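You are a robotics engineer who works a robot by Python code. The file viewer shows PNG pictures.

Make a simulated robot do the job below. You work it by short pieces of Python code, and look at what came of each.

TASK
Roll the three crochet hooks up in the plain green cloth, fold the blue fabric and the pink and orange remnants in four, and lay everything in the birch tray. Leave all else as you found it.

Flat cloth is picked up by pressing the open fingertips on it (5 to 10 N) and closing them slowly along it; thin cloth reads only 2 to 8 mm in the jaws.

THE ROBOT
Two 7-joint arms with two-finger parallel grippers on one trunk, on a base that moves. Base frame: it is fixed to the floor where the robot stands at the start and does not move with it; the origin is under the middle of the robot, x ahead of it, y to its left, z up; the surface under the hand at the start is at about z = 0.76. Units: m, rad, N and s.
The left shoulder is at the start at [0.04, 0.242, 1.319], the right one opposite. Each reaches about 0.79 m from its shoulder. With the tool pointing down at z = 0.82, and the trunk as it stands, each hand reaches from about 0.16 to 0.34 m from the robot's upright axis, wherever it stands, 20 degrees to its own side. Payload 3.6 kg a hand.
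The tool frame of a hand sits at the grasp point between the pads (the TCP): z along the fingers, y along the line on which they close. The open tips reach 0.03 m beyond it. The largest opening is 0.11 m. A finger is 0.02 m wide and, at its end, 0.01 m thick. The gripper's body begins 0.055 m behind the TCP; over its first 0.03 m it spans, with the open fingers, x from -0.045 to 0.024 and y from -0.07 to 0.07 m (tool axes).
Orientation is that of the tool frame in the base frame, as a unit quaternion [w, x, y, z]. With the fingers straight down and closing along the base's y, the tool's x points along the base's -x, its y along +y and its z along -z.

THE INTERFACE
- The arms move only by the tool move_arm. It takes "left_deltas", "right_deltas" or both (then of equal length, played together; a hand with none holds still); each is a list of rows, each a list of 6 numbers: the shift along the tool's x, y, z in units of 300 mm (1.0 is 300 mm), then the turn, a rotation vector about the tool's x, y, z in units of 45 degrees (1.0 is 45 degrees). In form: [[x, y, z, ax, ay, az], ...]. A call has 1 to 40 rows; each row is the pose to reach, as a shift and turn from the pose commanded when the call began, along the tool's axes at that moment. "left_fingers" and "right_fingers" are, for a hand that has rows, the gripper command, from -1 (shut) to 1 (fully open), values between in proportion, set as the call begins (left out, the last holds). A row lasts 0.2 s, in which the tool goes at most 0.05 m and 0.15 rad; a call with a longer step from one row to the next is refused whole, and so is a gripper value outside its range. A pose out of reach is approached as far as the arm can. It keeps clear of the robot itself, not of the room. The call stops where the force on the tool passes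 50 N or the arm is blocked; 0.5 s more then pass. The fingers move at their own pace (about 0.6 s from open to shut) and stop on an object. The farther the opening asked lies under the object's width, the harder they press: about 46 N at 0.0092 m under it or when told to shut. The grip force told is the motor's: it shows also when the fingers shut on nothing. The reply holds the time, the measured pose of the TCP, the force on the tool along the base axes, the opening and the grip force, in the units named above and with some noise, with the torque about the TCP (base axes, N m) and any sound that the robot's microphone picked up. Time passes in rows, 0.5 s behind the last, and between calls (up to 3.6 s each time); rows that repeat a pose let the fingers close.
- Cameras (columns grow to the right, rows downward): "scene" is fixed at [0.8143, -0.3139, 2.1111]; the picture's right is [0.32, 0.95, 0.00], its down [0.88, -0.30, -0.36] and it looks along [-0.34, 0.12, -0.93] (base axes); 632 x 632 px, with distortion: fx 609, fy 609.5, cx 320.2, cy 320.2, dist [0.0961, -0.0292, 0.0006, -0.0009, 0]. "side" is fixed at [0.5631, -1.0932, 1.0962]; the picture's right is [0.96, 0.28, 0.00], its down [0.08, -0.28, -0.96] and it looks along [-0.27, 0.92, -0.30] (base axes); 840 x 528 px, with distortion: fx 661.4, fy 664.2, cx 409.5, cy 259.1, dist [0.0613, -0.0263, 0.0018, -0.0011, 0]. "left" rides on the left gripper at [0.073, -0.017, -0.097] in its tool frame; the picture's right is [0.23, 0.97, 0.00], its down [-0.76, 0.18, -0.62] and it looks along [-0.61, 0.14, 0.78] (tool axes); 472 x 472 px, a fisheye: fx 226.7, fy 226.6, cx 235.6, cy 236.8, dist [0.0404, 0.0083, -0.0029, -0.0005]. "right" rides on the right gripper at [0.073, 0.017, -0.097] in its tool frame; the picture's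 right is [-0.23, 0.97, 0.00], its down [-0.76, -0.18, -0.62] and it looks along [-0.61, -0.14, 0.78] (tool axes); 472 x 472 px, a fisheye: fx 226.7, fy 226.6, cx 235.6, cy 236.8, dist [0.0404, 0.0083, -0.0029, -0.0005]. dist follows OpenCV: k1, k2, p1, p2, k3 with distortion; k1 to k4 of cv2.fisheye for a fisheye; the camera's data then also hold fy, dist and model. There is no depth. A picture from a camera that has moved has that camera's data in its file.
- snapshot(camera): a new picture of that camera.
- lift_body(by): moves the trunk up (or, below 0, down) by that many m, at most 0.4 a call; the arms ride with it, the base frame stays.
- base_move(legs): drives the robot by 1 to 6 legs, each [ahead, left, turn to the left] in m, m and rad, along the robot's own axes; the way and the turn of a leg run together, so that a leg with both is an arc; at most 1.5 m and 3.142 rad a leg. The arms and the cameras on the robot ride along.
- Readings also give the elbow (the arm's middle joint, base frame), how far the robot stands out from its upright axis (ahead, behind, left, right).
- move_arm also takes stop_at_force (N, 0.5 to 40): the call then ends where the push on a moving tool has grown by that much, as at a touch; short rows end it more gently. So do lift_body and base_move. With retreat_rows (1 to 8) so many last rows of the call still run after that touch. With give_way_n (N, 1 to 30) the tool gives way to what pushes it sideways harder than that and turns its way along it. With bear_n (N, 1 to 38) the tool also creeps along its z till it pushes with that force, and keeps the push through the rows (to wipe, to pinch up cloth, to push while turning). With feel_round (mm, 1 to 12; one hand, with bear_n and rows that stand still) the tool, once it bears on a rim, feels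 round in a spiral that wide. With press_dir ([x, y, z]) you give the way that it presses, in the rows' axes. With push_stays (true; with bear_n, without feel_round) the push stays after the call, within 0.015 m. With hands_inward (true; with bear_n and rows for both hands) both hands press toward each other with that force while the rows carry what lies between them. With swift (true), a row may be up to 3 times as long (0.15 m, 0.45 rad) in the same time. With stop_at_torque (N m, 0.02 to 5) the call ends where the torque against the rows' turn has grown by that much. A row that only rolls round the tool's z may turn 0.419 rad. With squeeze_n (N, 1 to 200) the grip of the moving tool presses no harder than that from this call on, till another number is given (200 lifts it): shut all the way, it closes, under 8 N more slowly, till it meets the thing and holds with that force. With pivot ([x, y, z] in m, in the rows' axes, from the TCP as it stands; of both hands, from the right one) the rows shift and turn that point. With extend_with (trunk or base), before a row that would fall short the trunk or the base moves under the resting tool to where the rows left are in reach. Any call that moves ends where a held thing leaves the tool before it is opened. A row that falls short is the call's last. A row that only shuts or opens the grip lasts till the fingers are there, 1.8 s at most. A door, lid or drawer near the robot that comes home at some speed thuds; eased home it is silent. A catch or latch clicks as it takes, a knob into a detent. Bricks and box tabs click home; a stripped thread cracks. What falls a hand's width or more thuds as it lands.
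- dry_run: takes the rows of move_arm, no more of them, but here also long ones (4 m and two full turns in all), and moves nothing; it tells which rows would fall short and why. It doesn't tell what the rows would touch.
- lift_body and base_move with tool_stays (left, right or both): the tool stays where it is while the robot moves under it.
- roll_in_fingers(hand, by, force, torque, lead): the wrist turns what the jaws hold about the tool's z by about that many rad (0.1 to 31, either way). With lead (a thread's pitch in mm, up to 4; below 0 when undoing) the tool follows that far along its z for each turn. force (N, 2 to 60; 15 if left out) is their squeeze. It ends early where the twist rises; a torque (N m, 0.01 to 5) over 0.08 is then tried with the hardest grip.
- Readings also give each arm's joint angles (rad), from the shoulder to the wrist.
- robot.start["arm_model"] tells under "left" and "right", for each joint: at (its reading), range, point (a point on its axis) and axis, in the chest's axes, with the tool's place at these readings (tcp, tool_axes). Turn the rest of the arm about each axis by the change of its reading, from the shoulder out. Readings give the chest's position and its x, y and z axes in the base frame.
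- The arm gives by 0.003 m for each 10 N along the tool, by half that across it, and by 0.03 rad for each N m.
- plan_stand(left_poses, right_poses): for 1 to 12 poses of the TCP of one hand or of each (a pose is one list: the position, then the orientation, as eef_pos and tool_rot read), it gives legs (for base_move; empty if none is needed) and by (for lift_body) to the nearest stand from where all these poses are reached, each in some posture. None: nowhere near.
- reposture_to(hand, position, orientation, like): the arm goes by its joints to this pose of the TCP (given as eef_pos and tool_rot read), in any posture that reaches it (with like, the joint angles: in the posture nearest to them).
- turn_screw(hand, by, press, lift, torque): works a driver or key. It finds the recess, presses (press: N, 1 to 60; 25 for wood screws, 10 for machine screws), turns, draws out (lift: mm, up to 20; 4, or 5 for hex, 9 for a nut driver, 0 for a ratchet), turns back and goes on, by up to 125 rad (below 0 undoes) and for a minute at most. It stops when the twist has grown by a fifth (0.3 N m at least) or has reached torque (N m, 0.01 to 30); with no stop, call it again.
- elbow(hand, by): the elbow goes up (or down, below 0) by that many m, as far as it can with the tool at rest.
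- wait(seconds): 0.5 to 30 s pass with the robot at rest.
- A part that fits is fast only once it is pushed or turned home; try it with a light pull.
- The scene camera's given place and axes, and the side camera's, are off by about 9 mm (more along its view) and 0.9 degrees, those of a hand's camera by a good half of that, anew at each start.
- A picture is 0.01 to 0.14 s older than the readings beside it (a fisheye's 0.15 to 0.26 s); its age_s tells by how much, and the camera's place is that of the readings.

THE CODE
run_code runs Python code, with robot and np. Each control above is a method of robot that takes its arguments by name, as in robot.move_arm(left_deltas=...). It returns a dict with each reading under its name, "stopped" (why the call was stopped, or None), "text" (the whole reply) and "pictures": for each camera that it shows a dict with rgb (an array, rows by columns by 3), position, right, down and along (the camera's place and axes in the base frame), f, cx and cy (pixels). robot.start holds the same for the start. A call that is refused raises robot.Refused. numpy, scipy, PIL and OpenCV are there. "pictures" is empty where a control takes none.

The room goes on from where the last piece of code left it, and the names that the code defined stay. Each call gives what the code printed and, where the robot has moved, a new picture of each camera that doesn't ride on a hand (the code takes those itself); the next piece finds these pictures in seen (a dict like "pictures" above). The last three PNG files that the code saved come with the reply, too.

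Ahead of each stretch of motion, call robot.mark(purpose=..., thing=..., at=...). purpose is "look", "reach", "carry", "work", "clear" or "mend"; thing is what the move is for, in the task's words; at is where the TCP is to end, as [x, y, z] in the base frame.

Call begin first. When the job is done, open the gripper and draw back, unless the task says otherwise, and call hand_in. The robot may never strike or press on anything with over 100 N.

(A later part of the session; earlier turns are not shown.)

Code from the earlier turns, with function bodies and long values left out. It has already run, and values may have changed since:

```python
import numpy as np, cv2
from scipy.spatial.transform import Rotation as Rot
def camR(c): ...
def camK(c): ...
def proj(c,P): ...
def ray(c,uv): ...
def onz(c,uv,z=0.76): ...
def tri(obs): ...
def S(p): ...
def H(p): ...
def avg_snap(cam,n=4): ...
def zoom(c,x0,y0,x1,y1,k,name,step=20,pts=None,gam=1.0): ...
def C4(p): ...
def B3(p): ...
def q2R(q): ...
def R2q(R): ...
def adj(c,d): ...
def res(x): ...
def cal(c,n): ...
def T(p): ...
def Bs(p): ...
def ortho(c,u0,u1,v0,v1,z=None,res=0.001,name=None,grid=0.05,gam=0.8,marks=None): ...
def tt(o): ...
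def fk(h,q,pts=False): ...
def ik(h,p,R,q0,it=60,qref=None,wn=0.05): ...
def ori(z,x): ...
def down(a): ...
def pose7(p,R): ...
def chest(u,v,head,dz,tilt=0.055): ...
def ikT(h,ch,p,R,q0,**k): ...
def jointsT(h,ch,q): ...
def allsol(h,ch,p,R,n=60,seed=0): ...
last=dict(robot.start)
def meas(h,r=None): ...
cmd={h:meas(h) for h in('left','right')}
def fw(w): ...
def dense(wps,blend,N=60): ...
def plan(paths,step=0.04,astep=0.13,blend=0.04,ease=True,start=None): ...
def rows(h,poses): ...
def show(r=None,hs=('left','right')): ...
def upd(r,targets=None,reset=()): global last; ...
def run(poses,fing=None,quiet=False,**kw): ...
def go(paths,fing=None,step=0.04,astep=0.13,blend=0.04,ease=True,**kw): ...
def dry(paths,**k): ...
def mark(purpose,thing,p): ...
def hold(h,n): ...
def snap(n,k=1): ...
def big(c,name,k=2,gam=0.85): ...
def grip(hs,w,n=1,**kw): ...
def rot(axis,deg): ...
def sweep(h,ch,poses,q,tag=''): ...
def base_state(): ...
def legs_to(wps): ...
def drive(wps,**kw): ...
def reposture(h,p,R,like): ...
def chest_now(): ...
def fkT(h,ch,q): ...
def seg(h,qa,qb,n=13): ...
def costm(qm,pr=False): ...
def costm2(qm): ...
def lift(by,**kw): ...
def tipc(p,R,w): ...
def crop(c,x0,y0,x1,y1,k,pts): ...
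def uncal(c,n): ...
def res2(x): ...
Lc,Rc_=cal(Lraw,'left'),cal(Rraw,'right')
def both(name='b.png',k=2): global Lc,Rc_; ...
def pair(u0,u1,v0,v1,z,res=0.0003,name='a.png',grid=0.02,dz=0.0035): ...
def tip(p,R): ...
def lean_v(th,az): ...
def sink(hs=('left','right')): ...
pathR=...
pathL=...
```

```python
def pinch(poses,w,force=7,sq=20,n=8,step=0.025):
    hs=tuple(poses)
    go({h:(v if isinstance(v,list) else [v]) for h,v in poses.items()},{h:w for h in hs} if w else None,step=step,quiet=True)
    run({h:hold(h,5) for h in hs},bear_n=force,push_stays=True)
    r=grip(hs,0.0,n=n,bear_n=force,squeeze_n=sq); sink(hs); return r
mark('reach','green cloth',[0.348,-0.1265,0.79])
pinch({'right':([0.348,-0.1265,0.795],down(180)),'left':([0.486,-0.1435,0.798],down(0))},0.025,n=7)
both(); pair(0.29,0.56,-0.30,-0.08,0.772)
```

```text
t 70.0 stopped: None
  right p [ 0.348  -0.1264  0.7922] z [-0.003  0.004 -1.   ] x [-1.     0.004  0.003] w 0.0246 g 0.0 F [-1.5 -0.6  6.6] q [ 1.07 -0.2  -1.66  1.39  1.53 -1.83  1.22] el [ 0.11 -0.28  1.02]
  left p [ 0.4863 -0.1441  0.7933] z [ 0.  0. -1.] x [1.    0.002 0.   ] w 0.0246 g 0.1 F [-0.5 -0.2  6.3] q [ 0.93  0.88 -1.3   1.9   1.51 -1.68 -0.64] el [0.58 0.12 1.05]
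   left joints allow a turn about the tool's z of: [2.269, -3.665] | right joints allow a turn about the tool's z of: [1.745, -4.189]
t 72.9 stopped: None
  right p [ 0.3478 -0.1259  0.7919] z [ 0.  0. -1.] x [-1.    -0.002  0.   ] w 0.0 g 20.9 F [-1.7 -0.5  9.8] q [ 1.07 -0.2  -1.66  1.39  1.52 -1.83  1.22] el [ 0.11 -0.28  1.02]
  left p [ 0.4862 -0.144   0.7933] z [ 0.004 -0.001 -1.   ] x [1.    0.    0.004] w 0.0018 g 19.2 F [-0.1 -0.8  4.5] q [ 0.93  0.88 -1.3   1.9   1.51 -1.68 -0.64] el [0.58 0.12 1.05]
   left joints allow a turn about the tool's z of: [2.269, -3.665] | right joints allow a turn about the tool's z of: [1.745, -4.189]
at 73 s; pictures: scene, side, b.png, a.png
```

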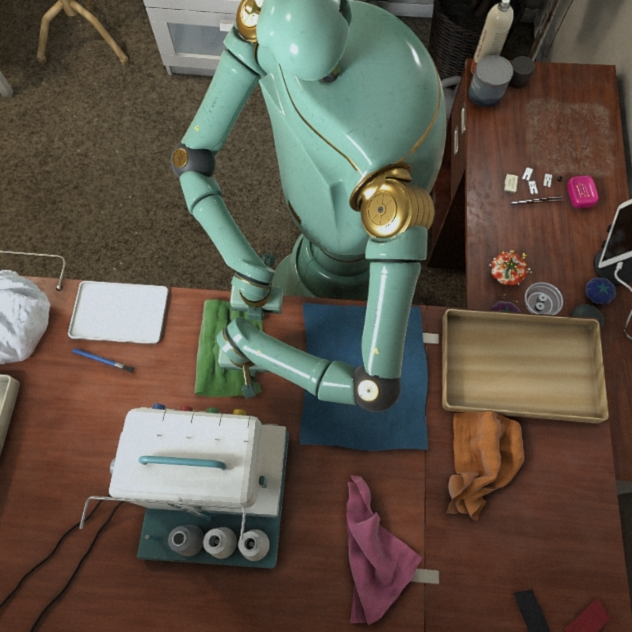

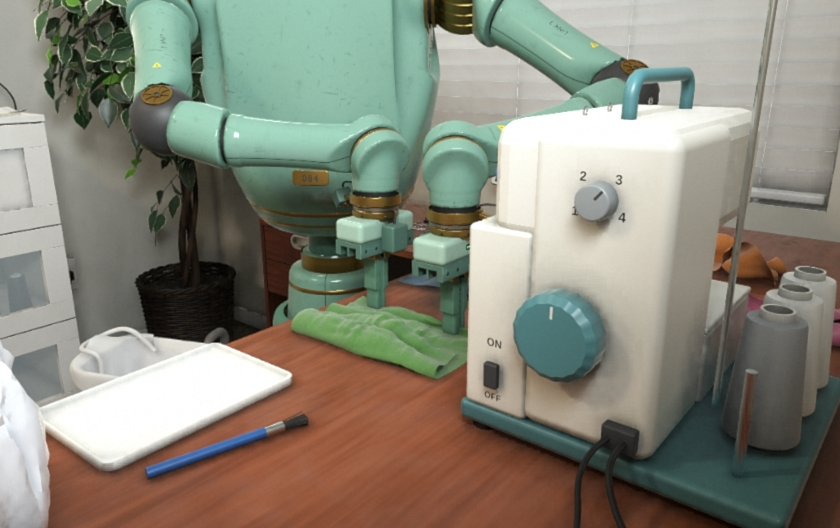

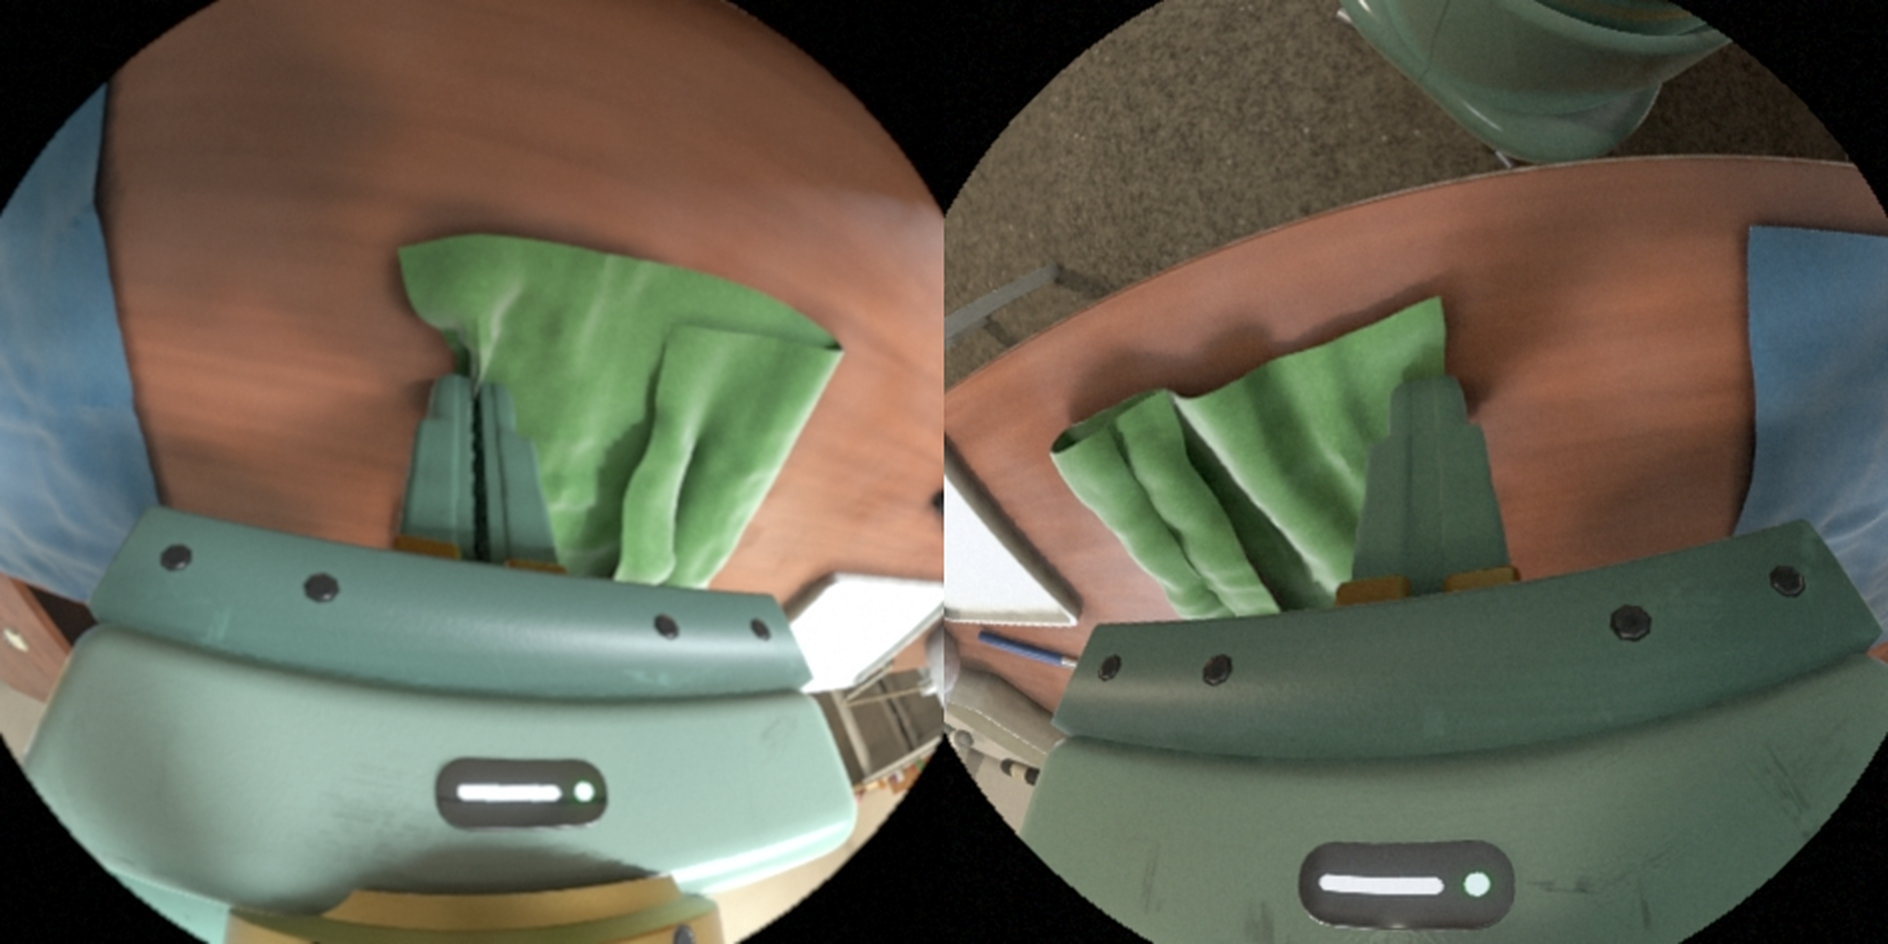

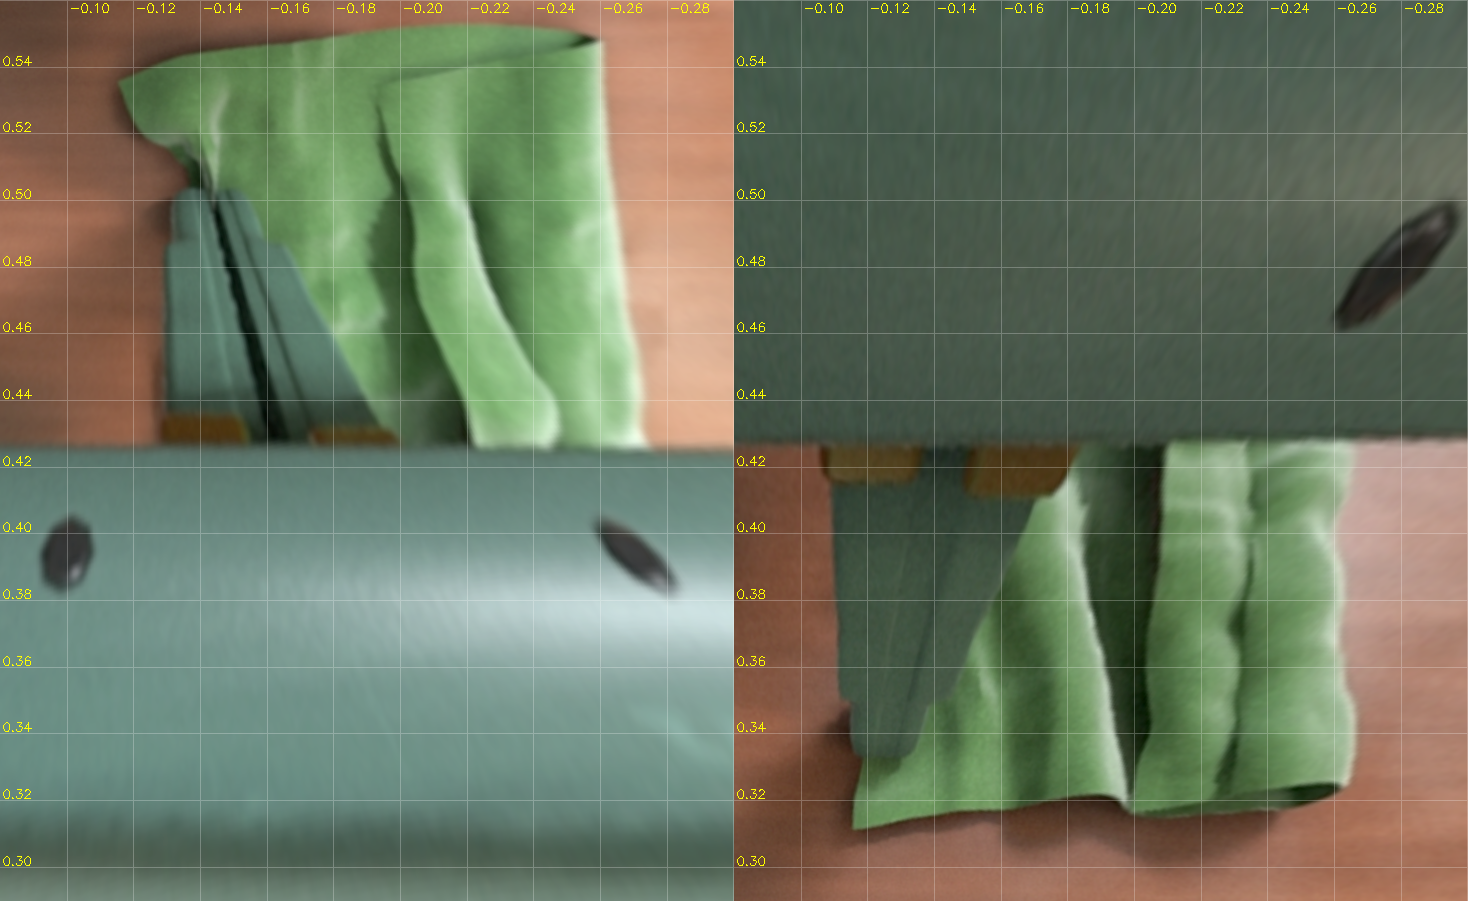

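```python
mark('mend','green cloth',[0.350,-0.142,0.79])
p=meas('right')[0]
run({'right':[(p+[0,0,0.005],down(180)),(p+[0,-0.003,0.012],down(180))]},quiet=True)
go({'right':[([0.350,-0.141,0.804],down(180))]},{'right':0.032},step=0.005)
both(); pair(0.29,0.45,-0.30,-0.08,0.763)
```

```text
t 75.5 stopped: None
  right p [ 0.3496 -0.1413  0.8036] z [-0.002 -0.    -1.   ] x [-1.     0.004  0.002] w 0.032 g 0.0 F [ 0.1 -0.1  0. ] q [ 1.1  -0.17 -1.63  1.41  1.56 -1.85  1.22] el [ 0.1  -0.29  1.02]
   right joints allow a turn about the tool's z of: [1.745, -4.189]
at 75 s; pictures: scene, side, b.png, a.png
```

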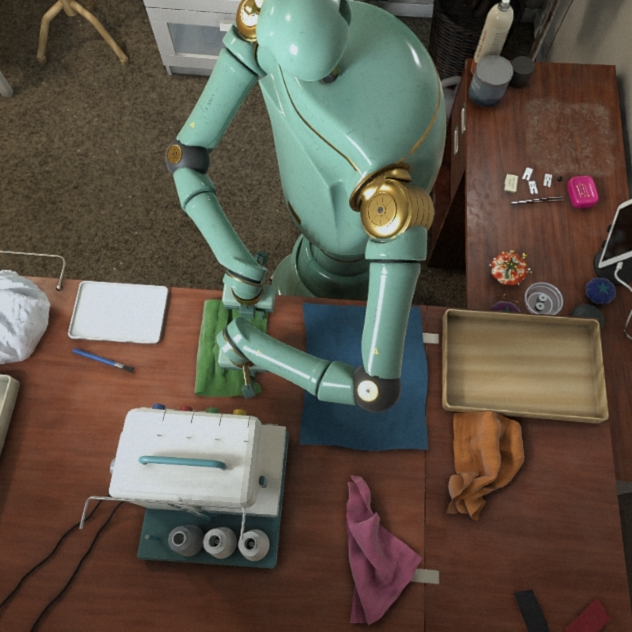

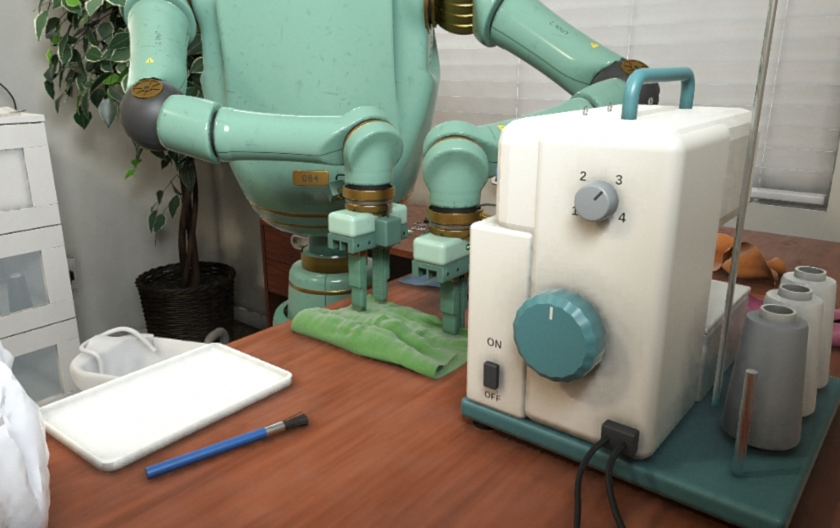

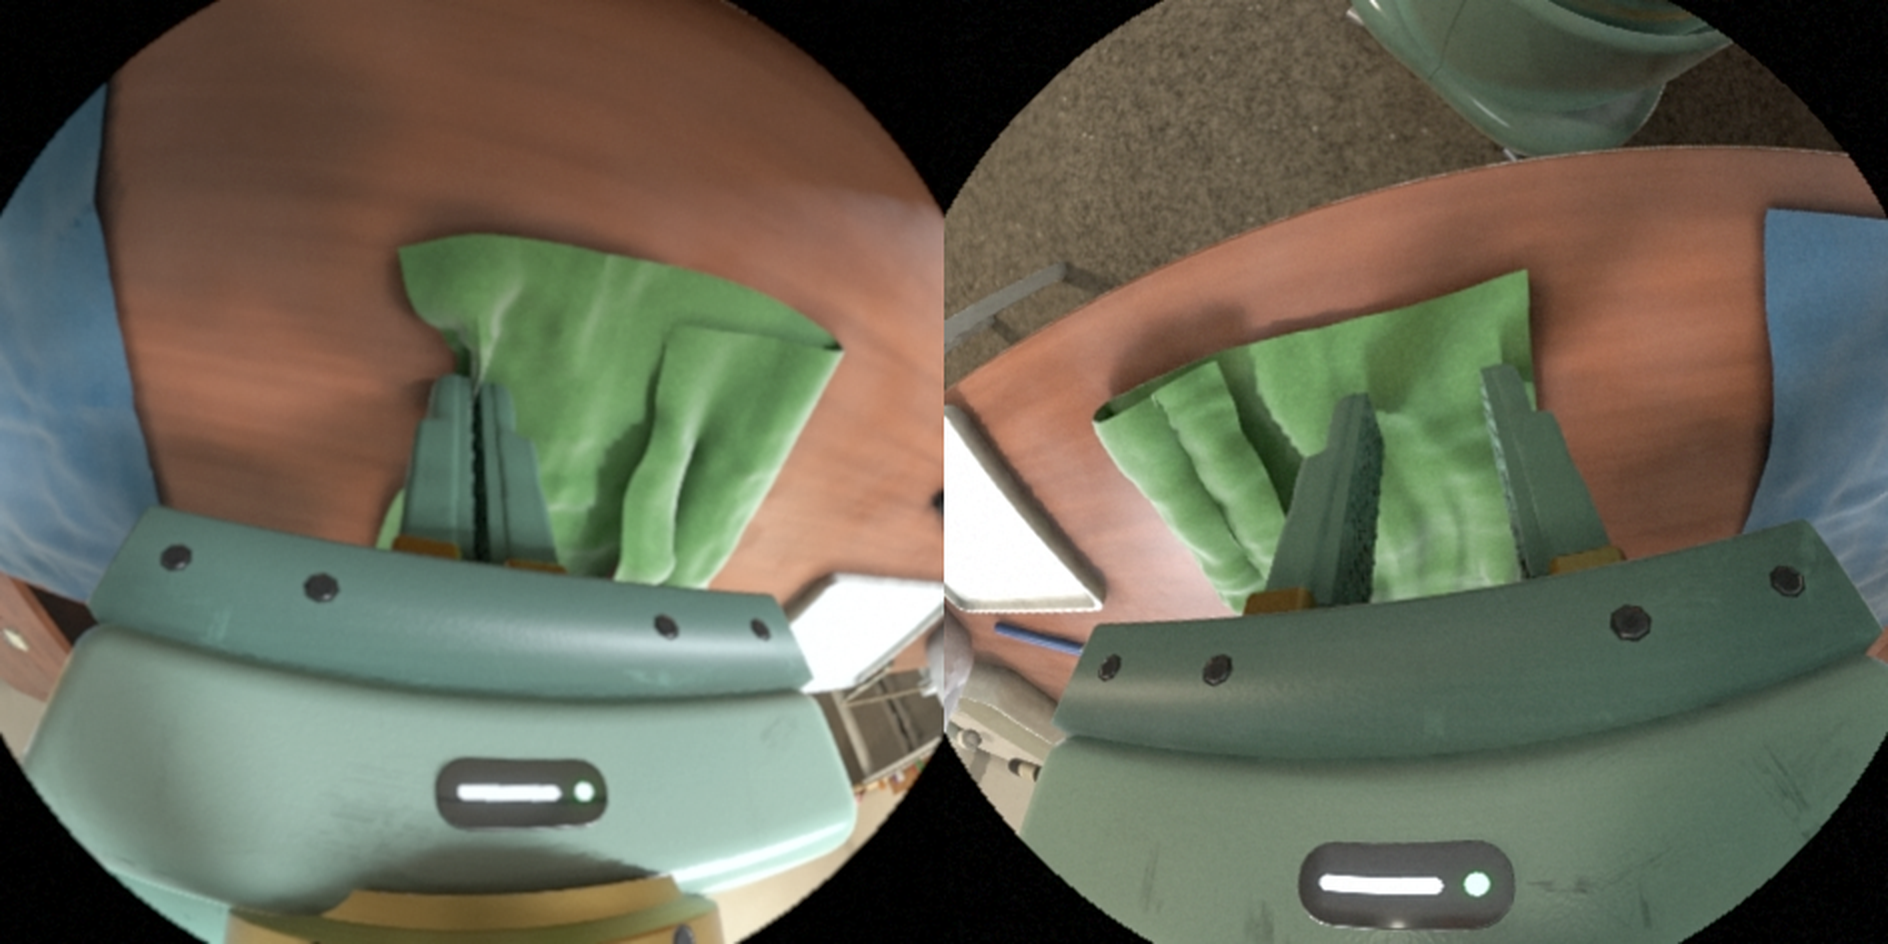

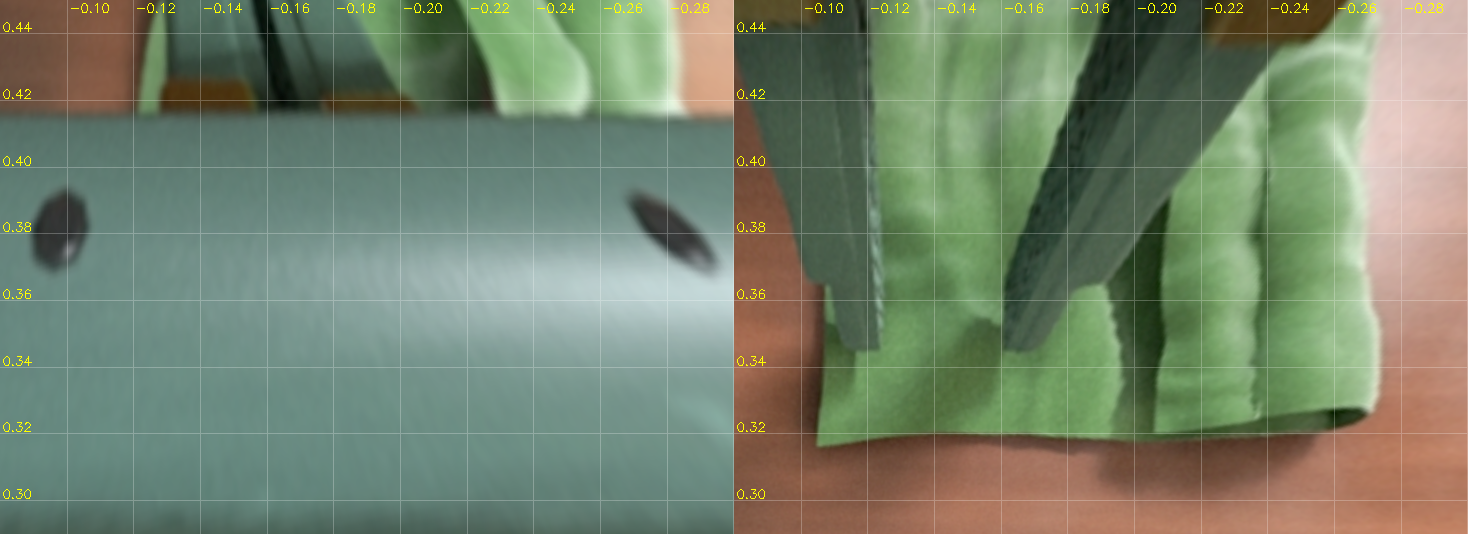

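```python
pinch({'right':([0.350,-0.1335,0.795],down(180))},None,force=8,n=9,step=0.008)
both(); pair(0.29,0.56,-0.30,-0.08,0.772)
```

```text
t 77.5 stopped: None
  right p [ 0.3506 -0.1336  0.7919] z [-0.001  0.004 -1.   ] x [-1.     0.004  0.001] w 0.032 g 0.0 F [-1.8 -1.3  8.2] q [ 1.07 -0.19 -1.64  1.38  1.53 -1.82  1.2 ] el [ 0.1  -0.28  1.02]
   right joints allow a turn about the tool's z of: [1.745, -4.189]
t 81.1 stopped: None
  right p [ 0.3504 -0.1325  0.792 ] z [-0.001  0.004 -1.   ] x [-1.    -0.002  0.001] w 0.0 g 35.7 F [-1.8  1.   8. ] q [ 1.07 -0.19 -1.65  1.38  1.53 -1.83  1.2 ] el [ 0.11 -0.28  1.02]
   right joints allow a turn about the tool's z of: [1.745, -4.189]
at 81 s; pictures: scene, side, b.png, a.png
```

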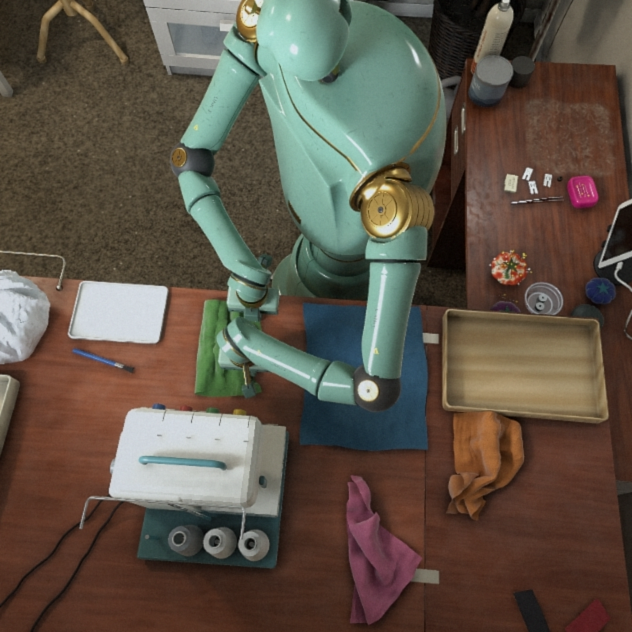

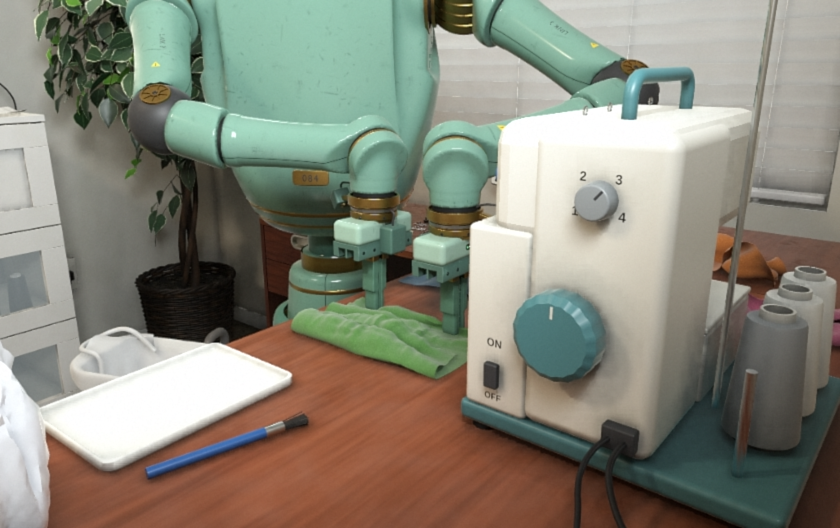

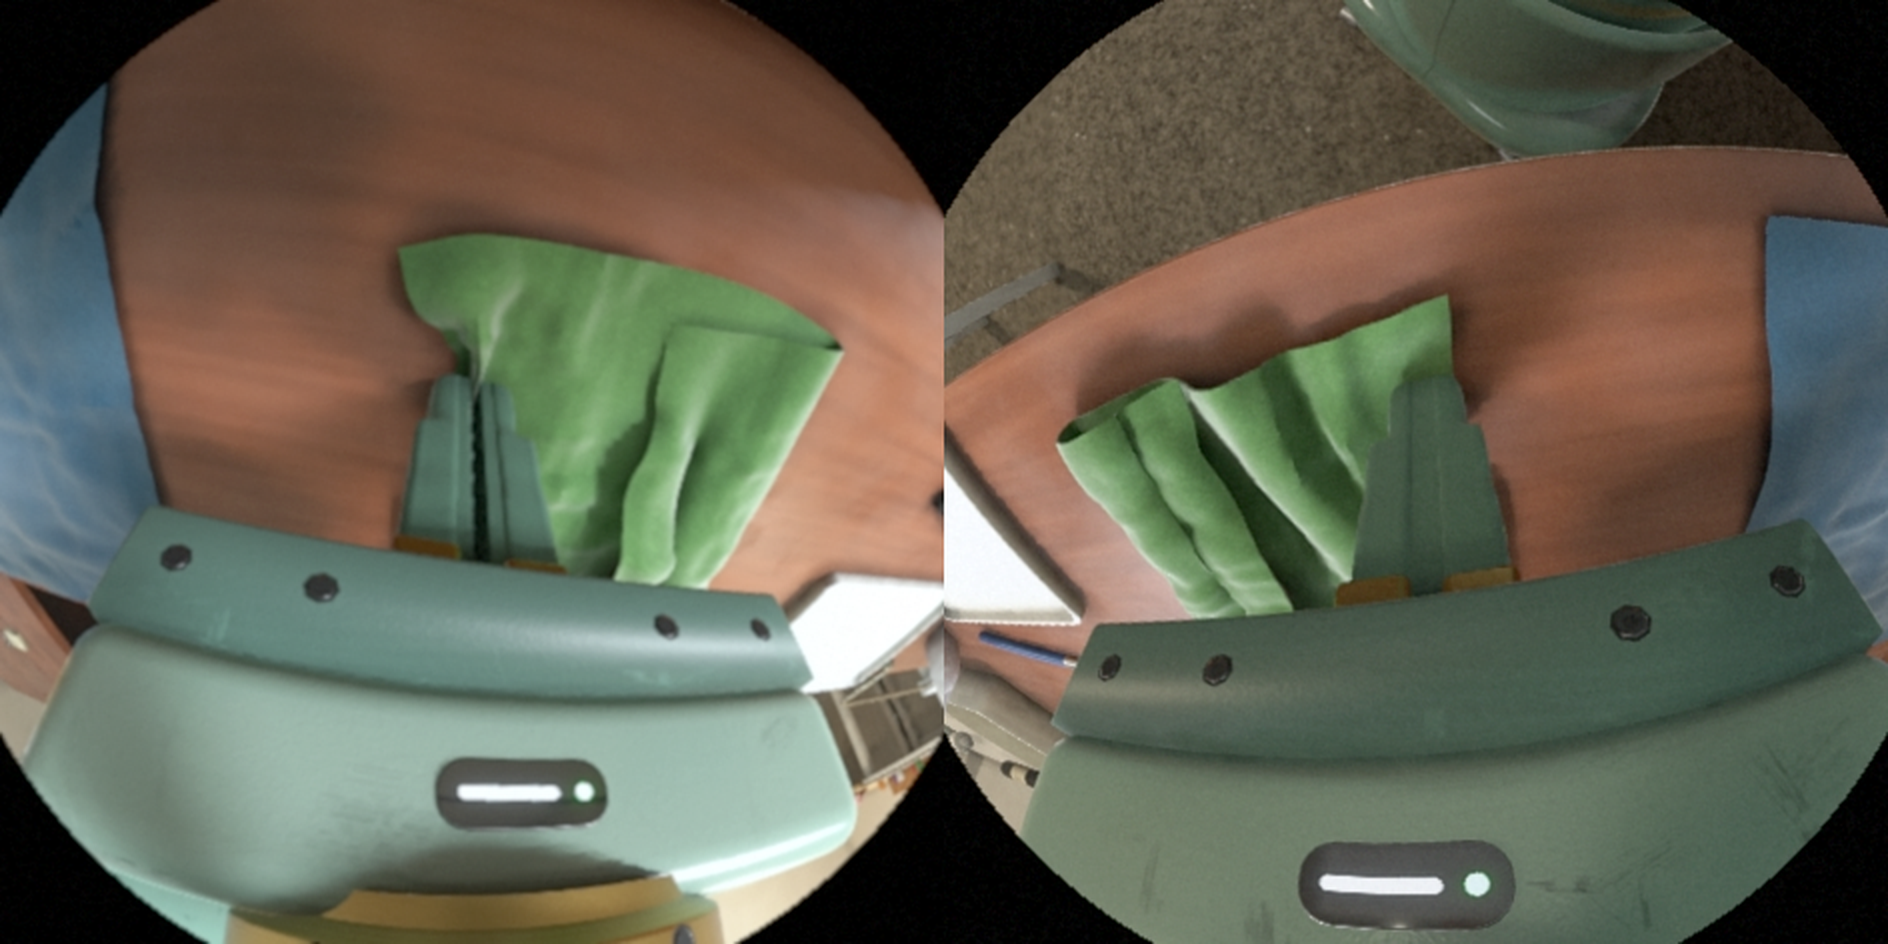

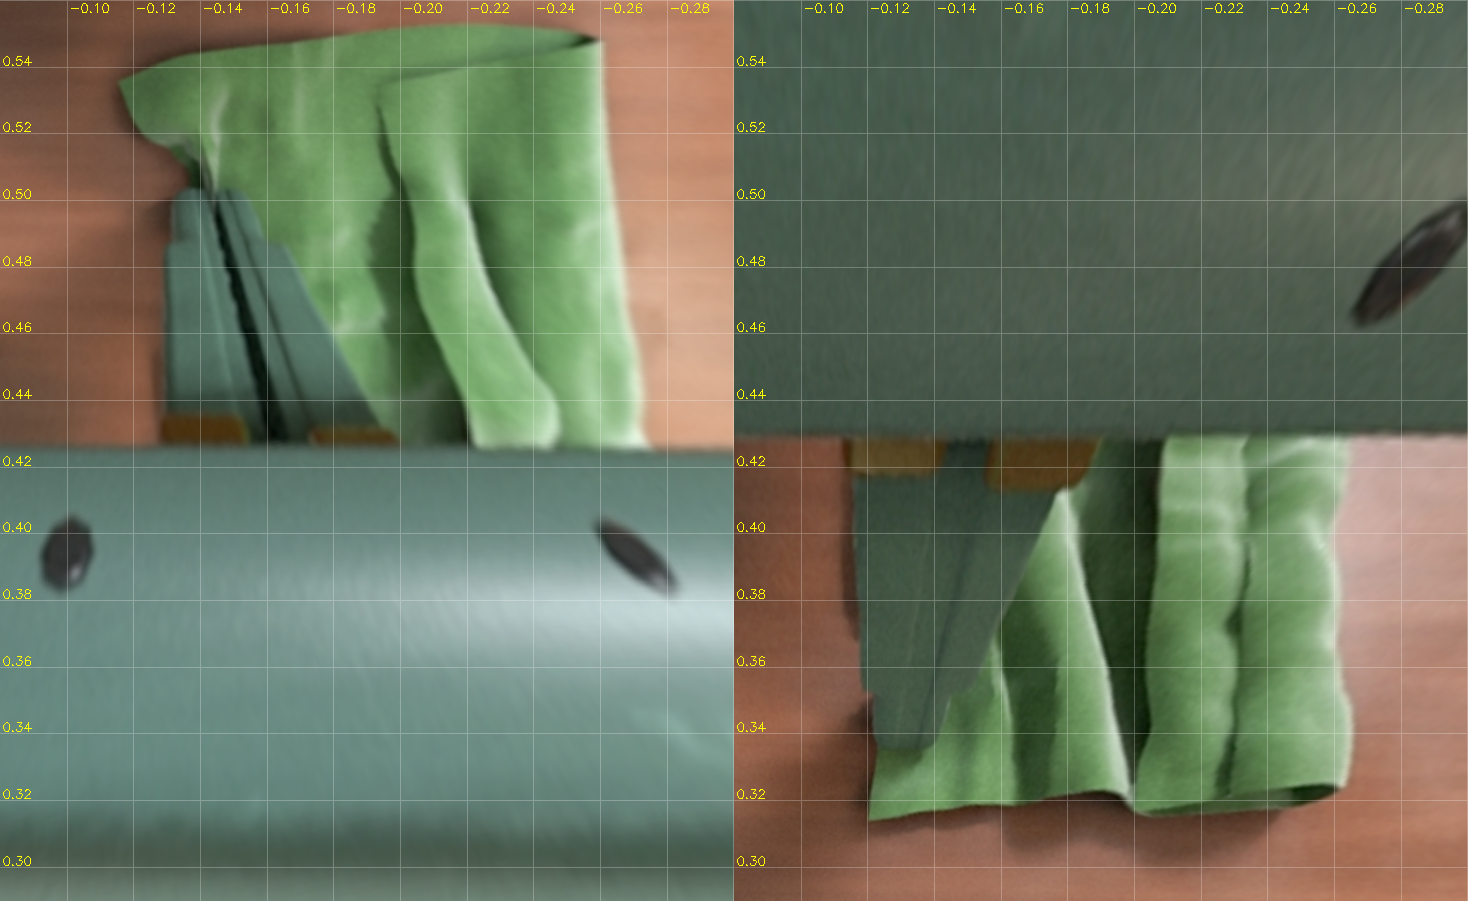

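```python
def wrench(h,r=None):
    r=r or last; return T(r[h+'_contact_force']),T(r[h+'_torque'])
print('now',wrench('right'),wrench('left'))
p=meas('right')[0]
run({'right':[(p+[0,0,0.005],down(180)),(p+[0,0,0.010],down(180))]},quiet=True)
r=run({'right':[(np.array([0.350,-0.1345,z]),down(180)) for z in(0.802,0.802,0.799,0.796,0.796)]},{'right':0.034},quiet=True)
W0=wrench('right'); print('free',W0)
run({'right':hold('right',6)},bear_n=8,push_stays=True)
def cop(h,W0):
    F,M=wrench(h); F=F-W0[0]; M=M-W0[1]; p,R=meas(h); f=R.T@F; m=R.T@M
    m=m-np.cross([0,0,0.03],f)   # about the fingertip plane
    return np.array([-m[1]/f[2],m[0]/f[2]]),f   # x,y of the load centre in tool axes
print(wrench('right'),cop('right',W0))
```

```text
now (array([-1.8151,  0.9775,  8.    ]), array([0.0592, 0.0138, 0.    ])) (array([-0.3233, -0.7845,  5.7   ]), array([ 0.0192, -0.0462,  0.    ]))
free (array([ 0.023 , -0.3154, -0.2   ]), array([ 0.0315,  0.0023, -0.01  ]))
t 84.7 stopped: None
  right p [ 0.3497 -0.1357  0.792 ] z [-0.001  0.006 -1.   ] x [-1.     0.006  0.001] w 0.0338 g 0.1 F [-1.8 -1.3  8.6] q [ 1.08 -0.18 -1.64  1.38  1.53 -1.82  1.2 ] el [ 0.1  -0.28  1.02]
   right joints allow a turn about the tool's z of: [1.745, -4.189]
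(array([-1.8389, -1.3071,  8.6   ]), array([0.1985, 0.0176, 0.04  ])) (array([-0.0045,  0.0222]), array([ 1.8662, -0.9515, -8.8035]))
at 85 s; pictures: scene, side
```

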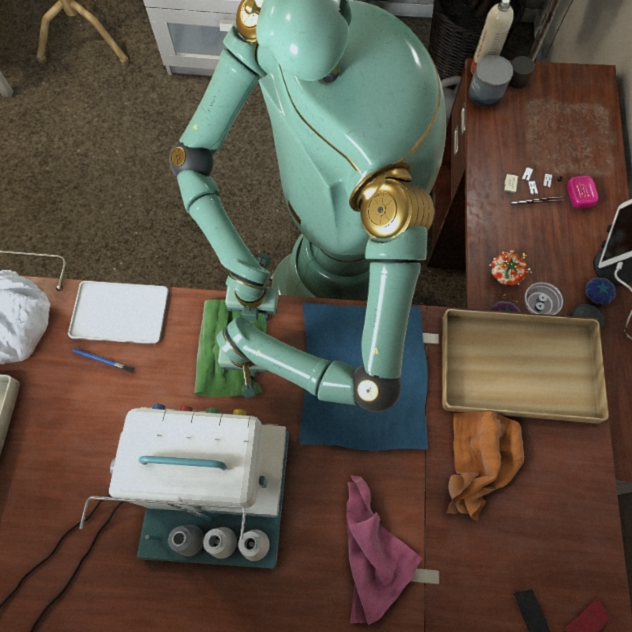

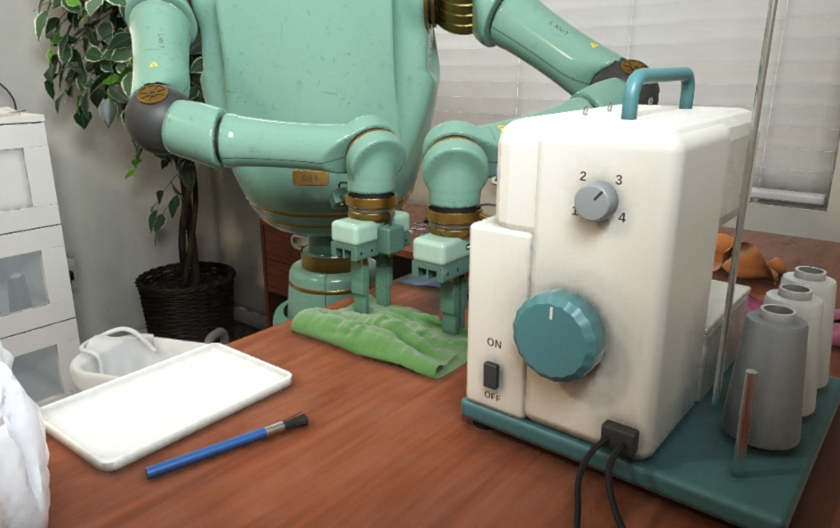

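```python
def rock(hs,angs,force=8,n=3):
    ps={}
    for h,a in zip(hs,angs):
        p,R=cmd[h]; R2_=R@Rot.from_rotvec([a,0,0]).as_matrix(); ps[h]=[(p+0.03*R[:,2]-0.03*R2_[:,2],R2_)]*n
    return run(ps,bear_n=force,push_stays=True,quiet=True)
# tool x points to -u: a turn about +u is a negative turn about tool x
rock(['right'],[-0.014]); show(None,('right',)); print(wrench('right'),cop('right',W0))
```

```text
t 85.5 stopped: None
  right p [ 0.35   -0.1361  0.7918] z [-0.002  0.018 -1.   ] x [-1.     0.004  0.002] w 0.0338 g 0.1 F [-1.6 -1.1  7.4] q [ 1.07 -0.18 -1.64  1.38  1.53 -1.82  1.18] el [ 0.1  -0.28  1.02]
   right joints allow a turn about the tool's z of: [1.745, -4.189]
(array([-1.6004, -1.0995,  7.4   ]), array([0.1631, 0.0246, 0.02  ])) (array([-0.0034,  0.0198]), array([ 1.6322, -0.6538, -7.6104]))
at 86 s; pictures: scene, side
```

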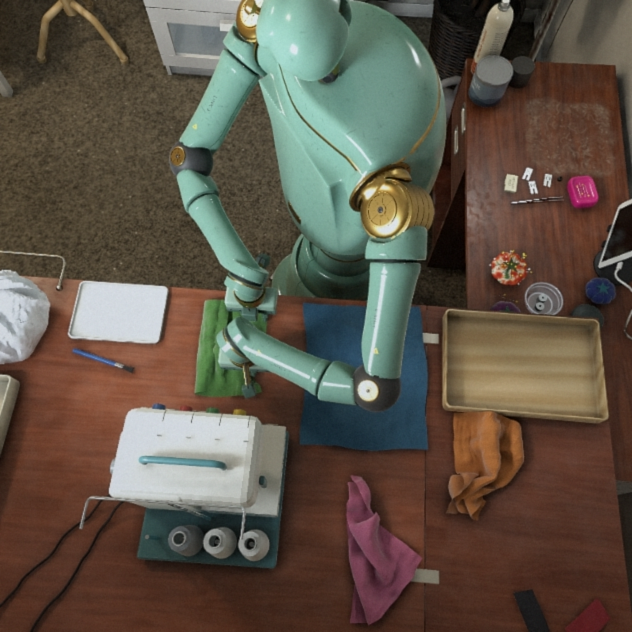

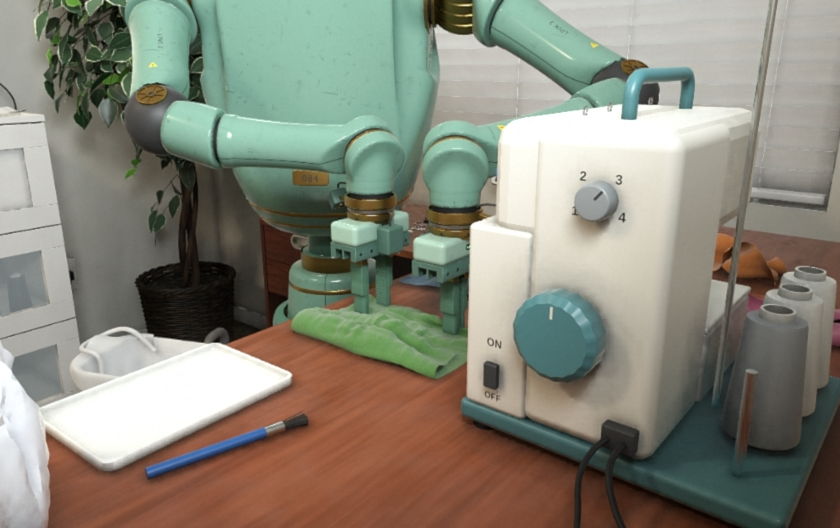

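```python
rock(['right'],[-0.014]); show(None,('right',)); c,f=cop('right',W0); print(wrench('right'),c)
both()
```

```text
t 86.3 stopped: None
  right p [ 0.3499 -0.1363  0.7918] z [-0.001  0.024 -1.   ] x [-1.     0.004  0.001] w 0.034 g 0.0 F [-1.5 -0.1  8.3] q [ 1.07 -0.18 -1.63  1.38  1.53 -1.81  1.18] el [ 0.1  -0.28  1.02]
   right joints allow a turn about the tool's z of: [1.92, -4.014]
(array([-1.4846, -0.0764,  8.3   ]), array([-0.0846,  0.0731, -0.03  ])) [ 0.0029 -0.0153]
at 86 s; pictures: scene, side, b.png
```

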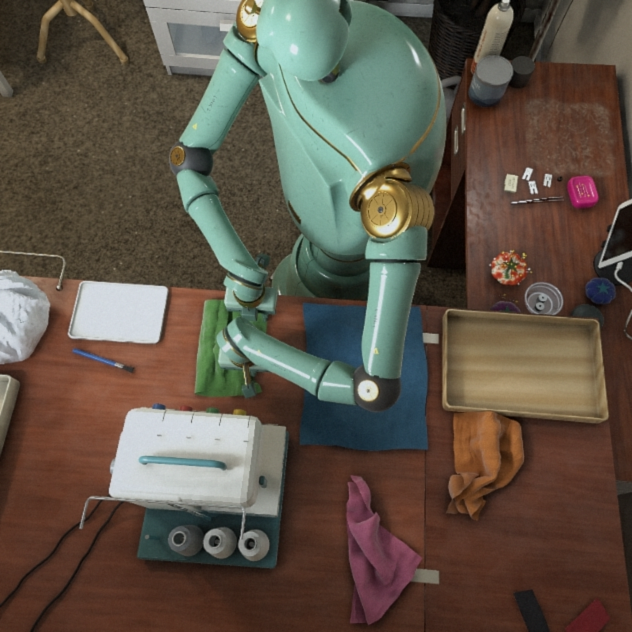

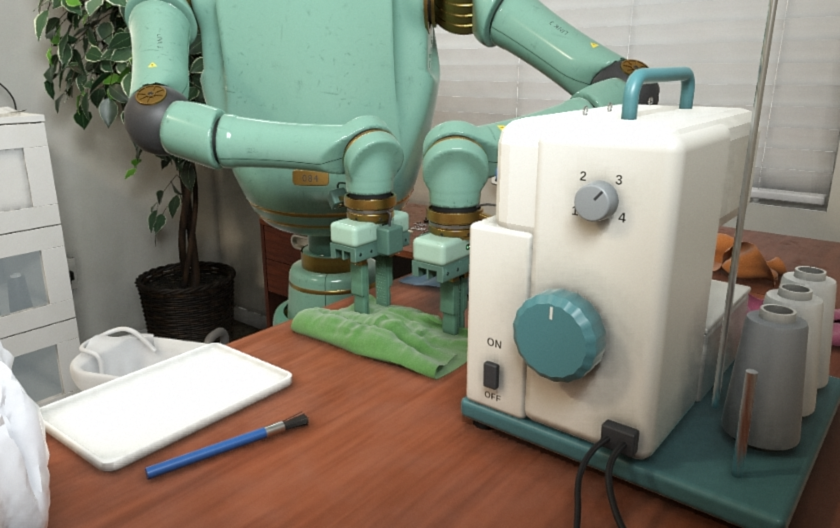

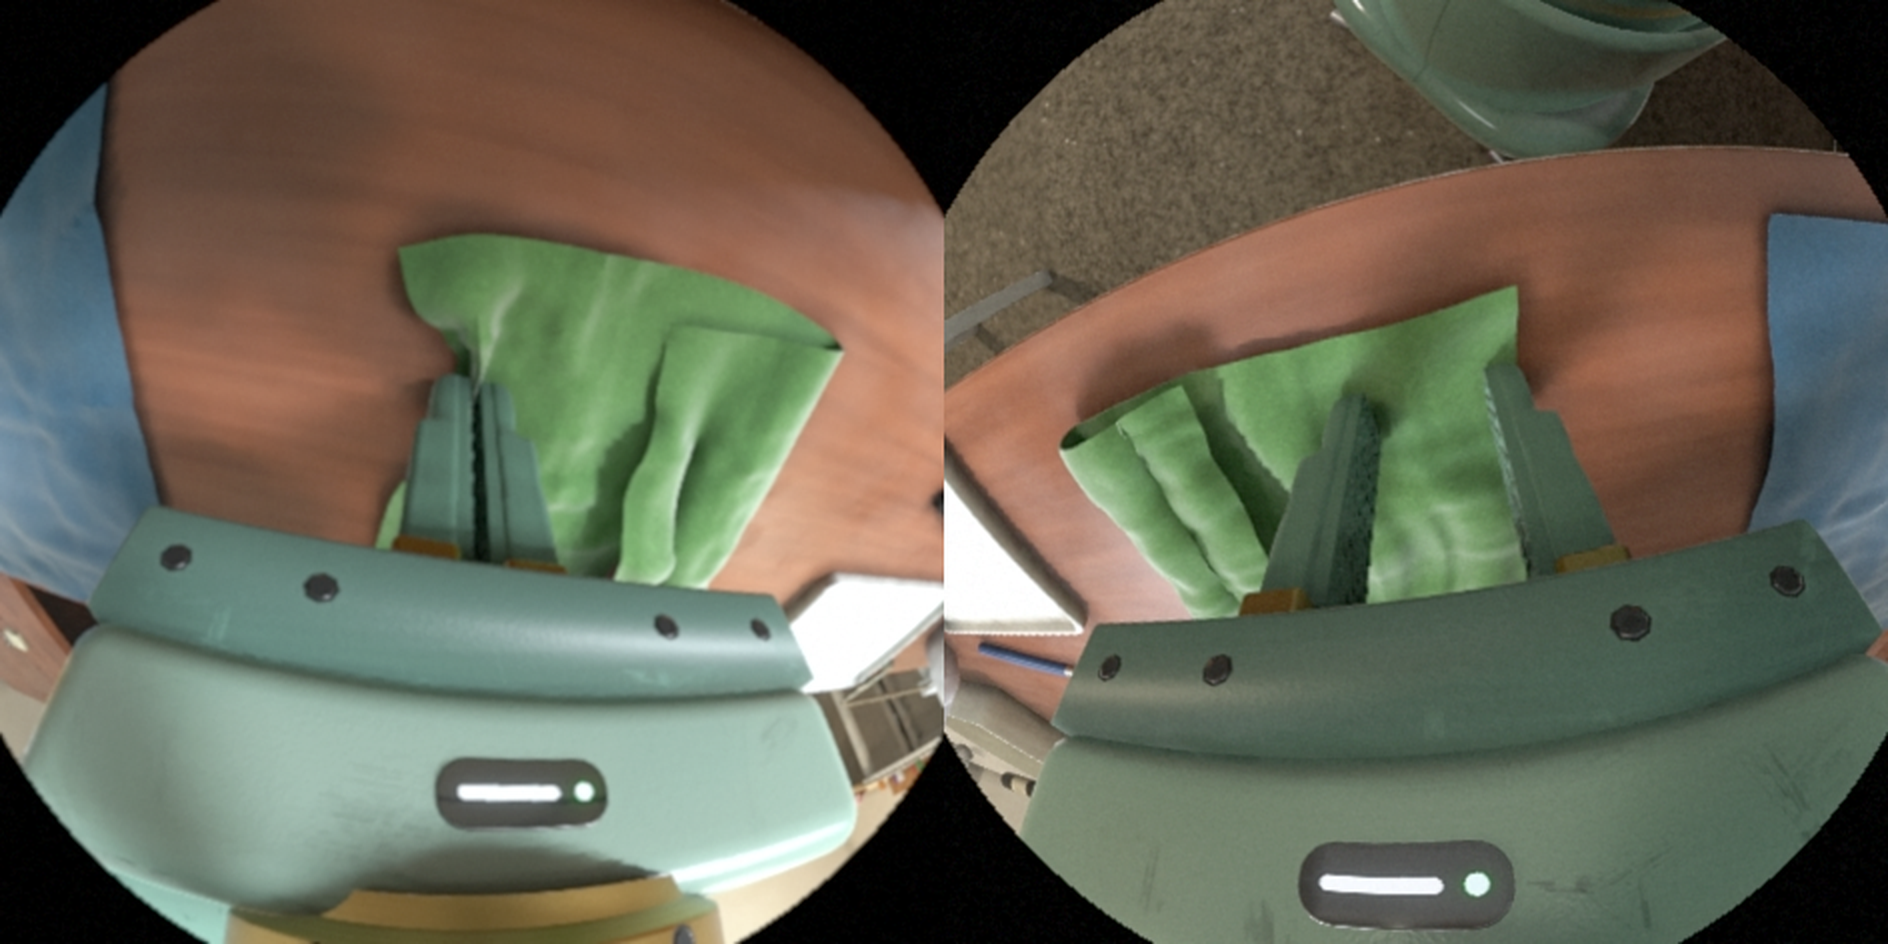

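```python
rock(['right'],[0.004],n=2); c,f=cop('right',W0); print(c,f)
r=grip('right',0.0,n=9,bear_n=8,squeeze_n=20); sink(('right',))
both(); pair(0.29,0.56,-0.30,-0.08,0.772)
```

```text
[ 0.0029 -0.0032] [-0.0128  0.1911 -8.3978]
t 90.3 stopped: None
  right p [ 0.35   -0.1361  0.7918] z [ 0.003  0.025 -1.   ] x [-1.     0.004 -0.003] w 0.0051 g 21.2 F [ 0.7 -0.4  7.7] q [ 1.07 -0.18 -1.63  1.38  1.53 -1.81  1.18] el [ 0.1  -0.28  1.02]
   right joints allow a turn about the tool's z of: [1.745, -4.189]
at 90 s; pictures: scene, side, b.png, a.png
```

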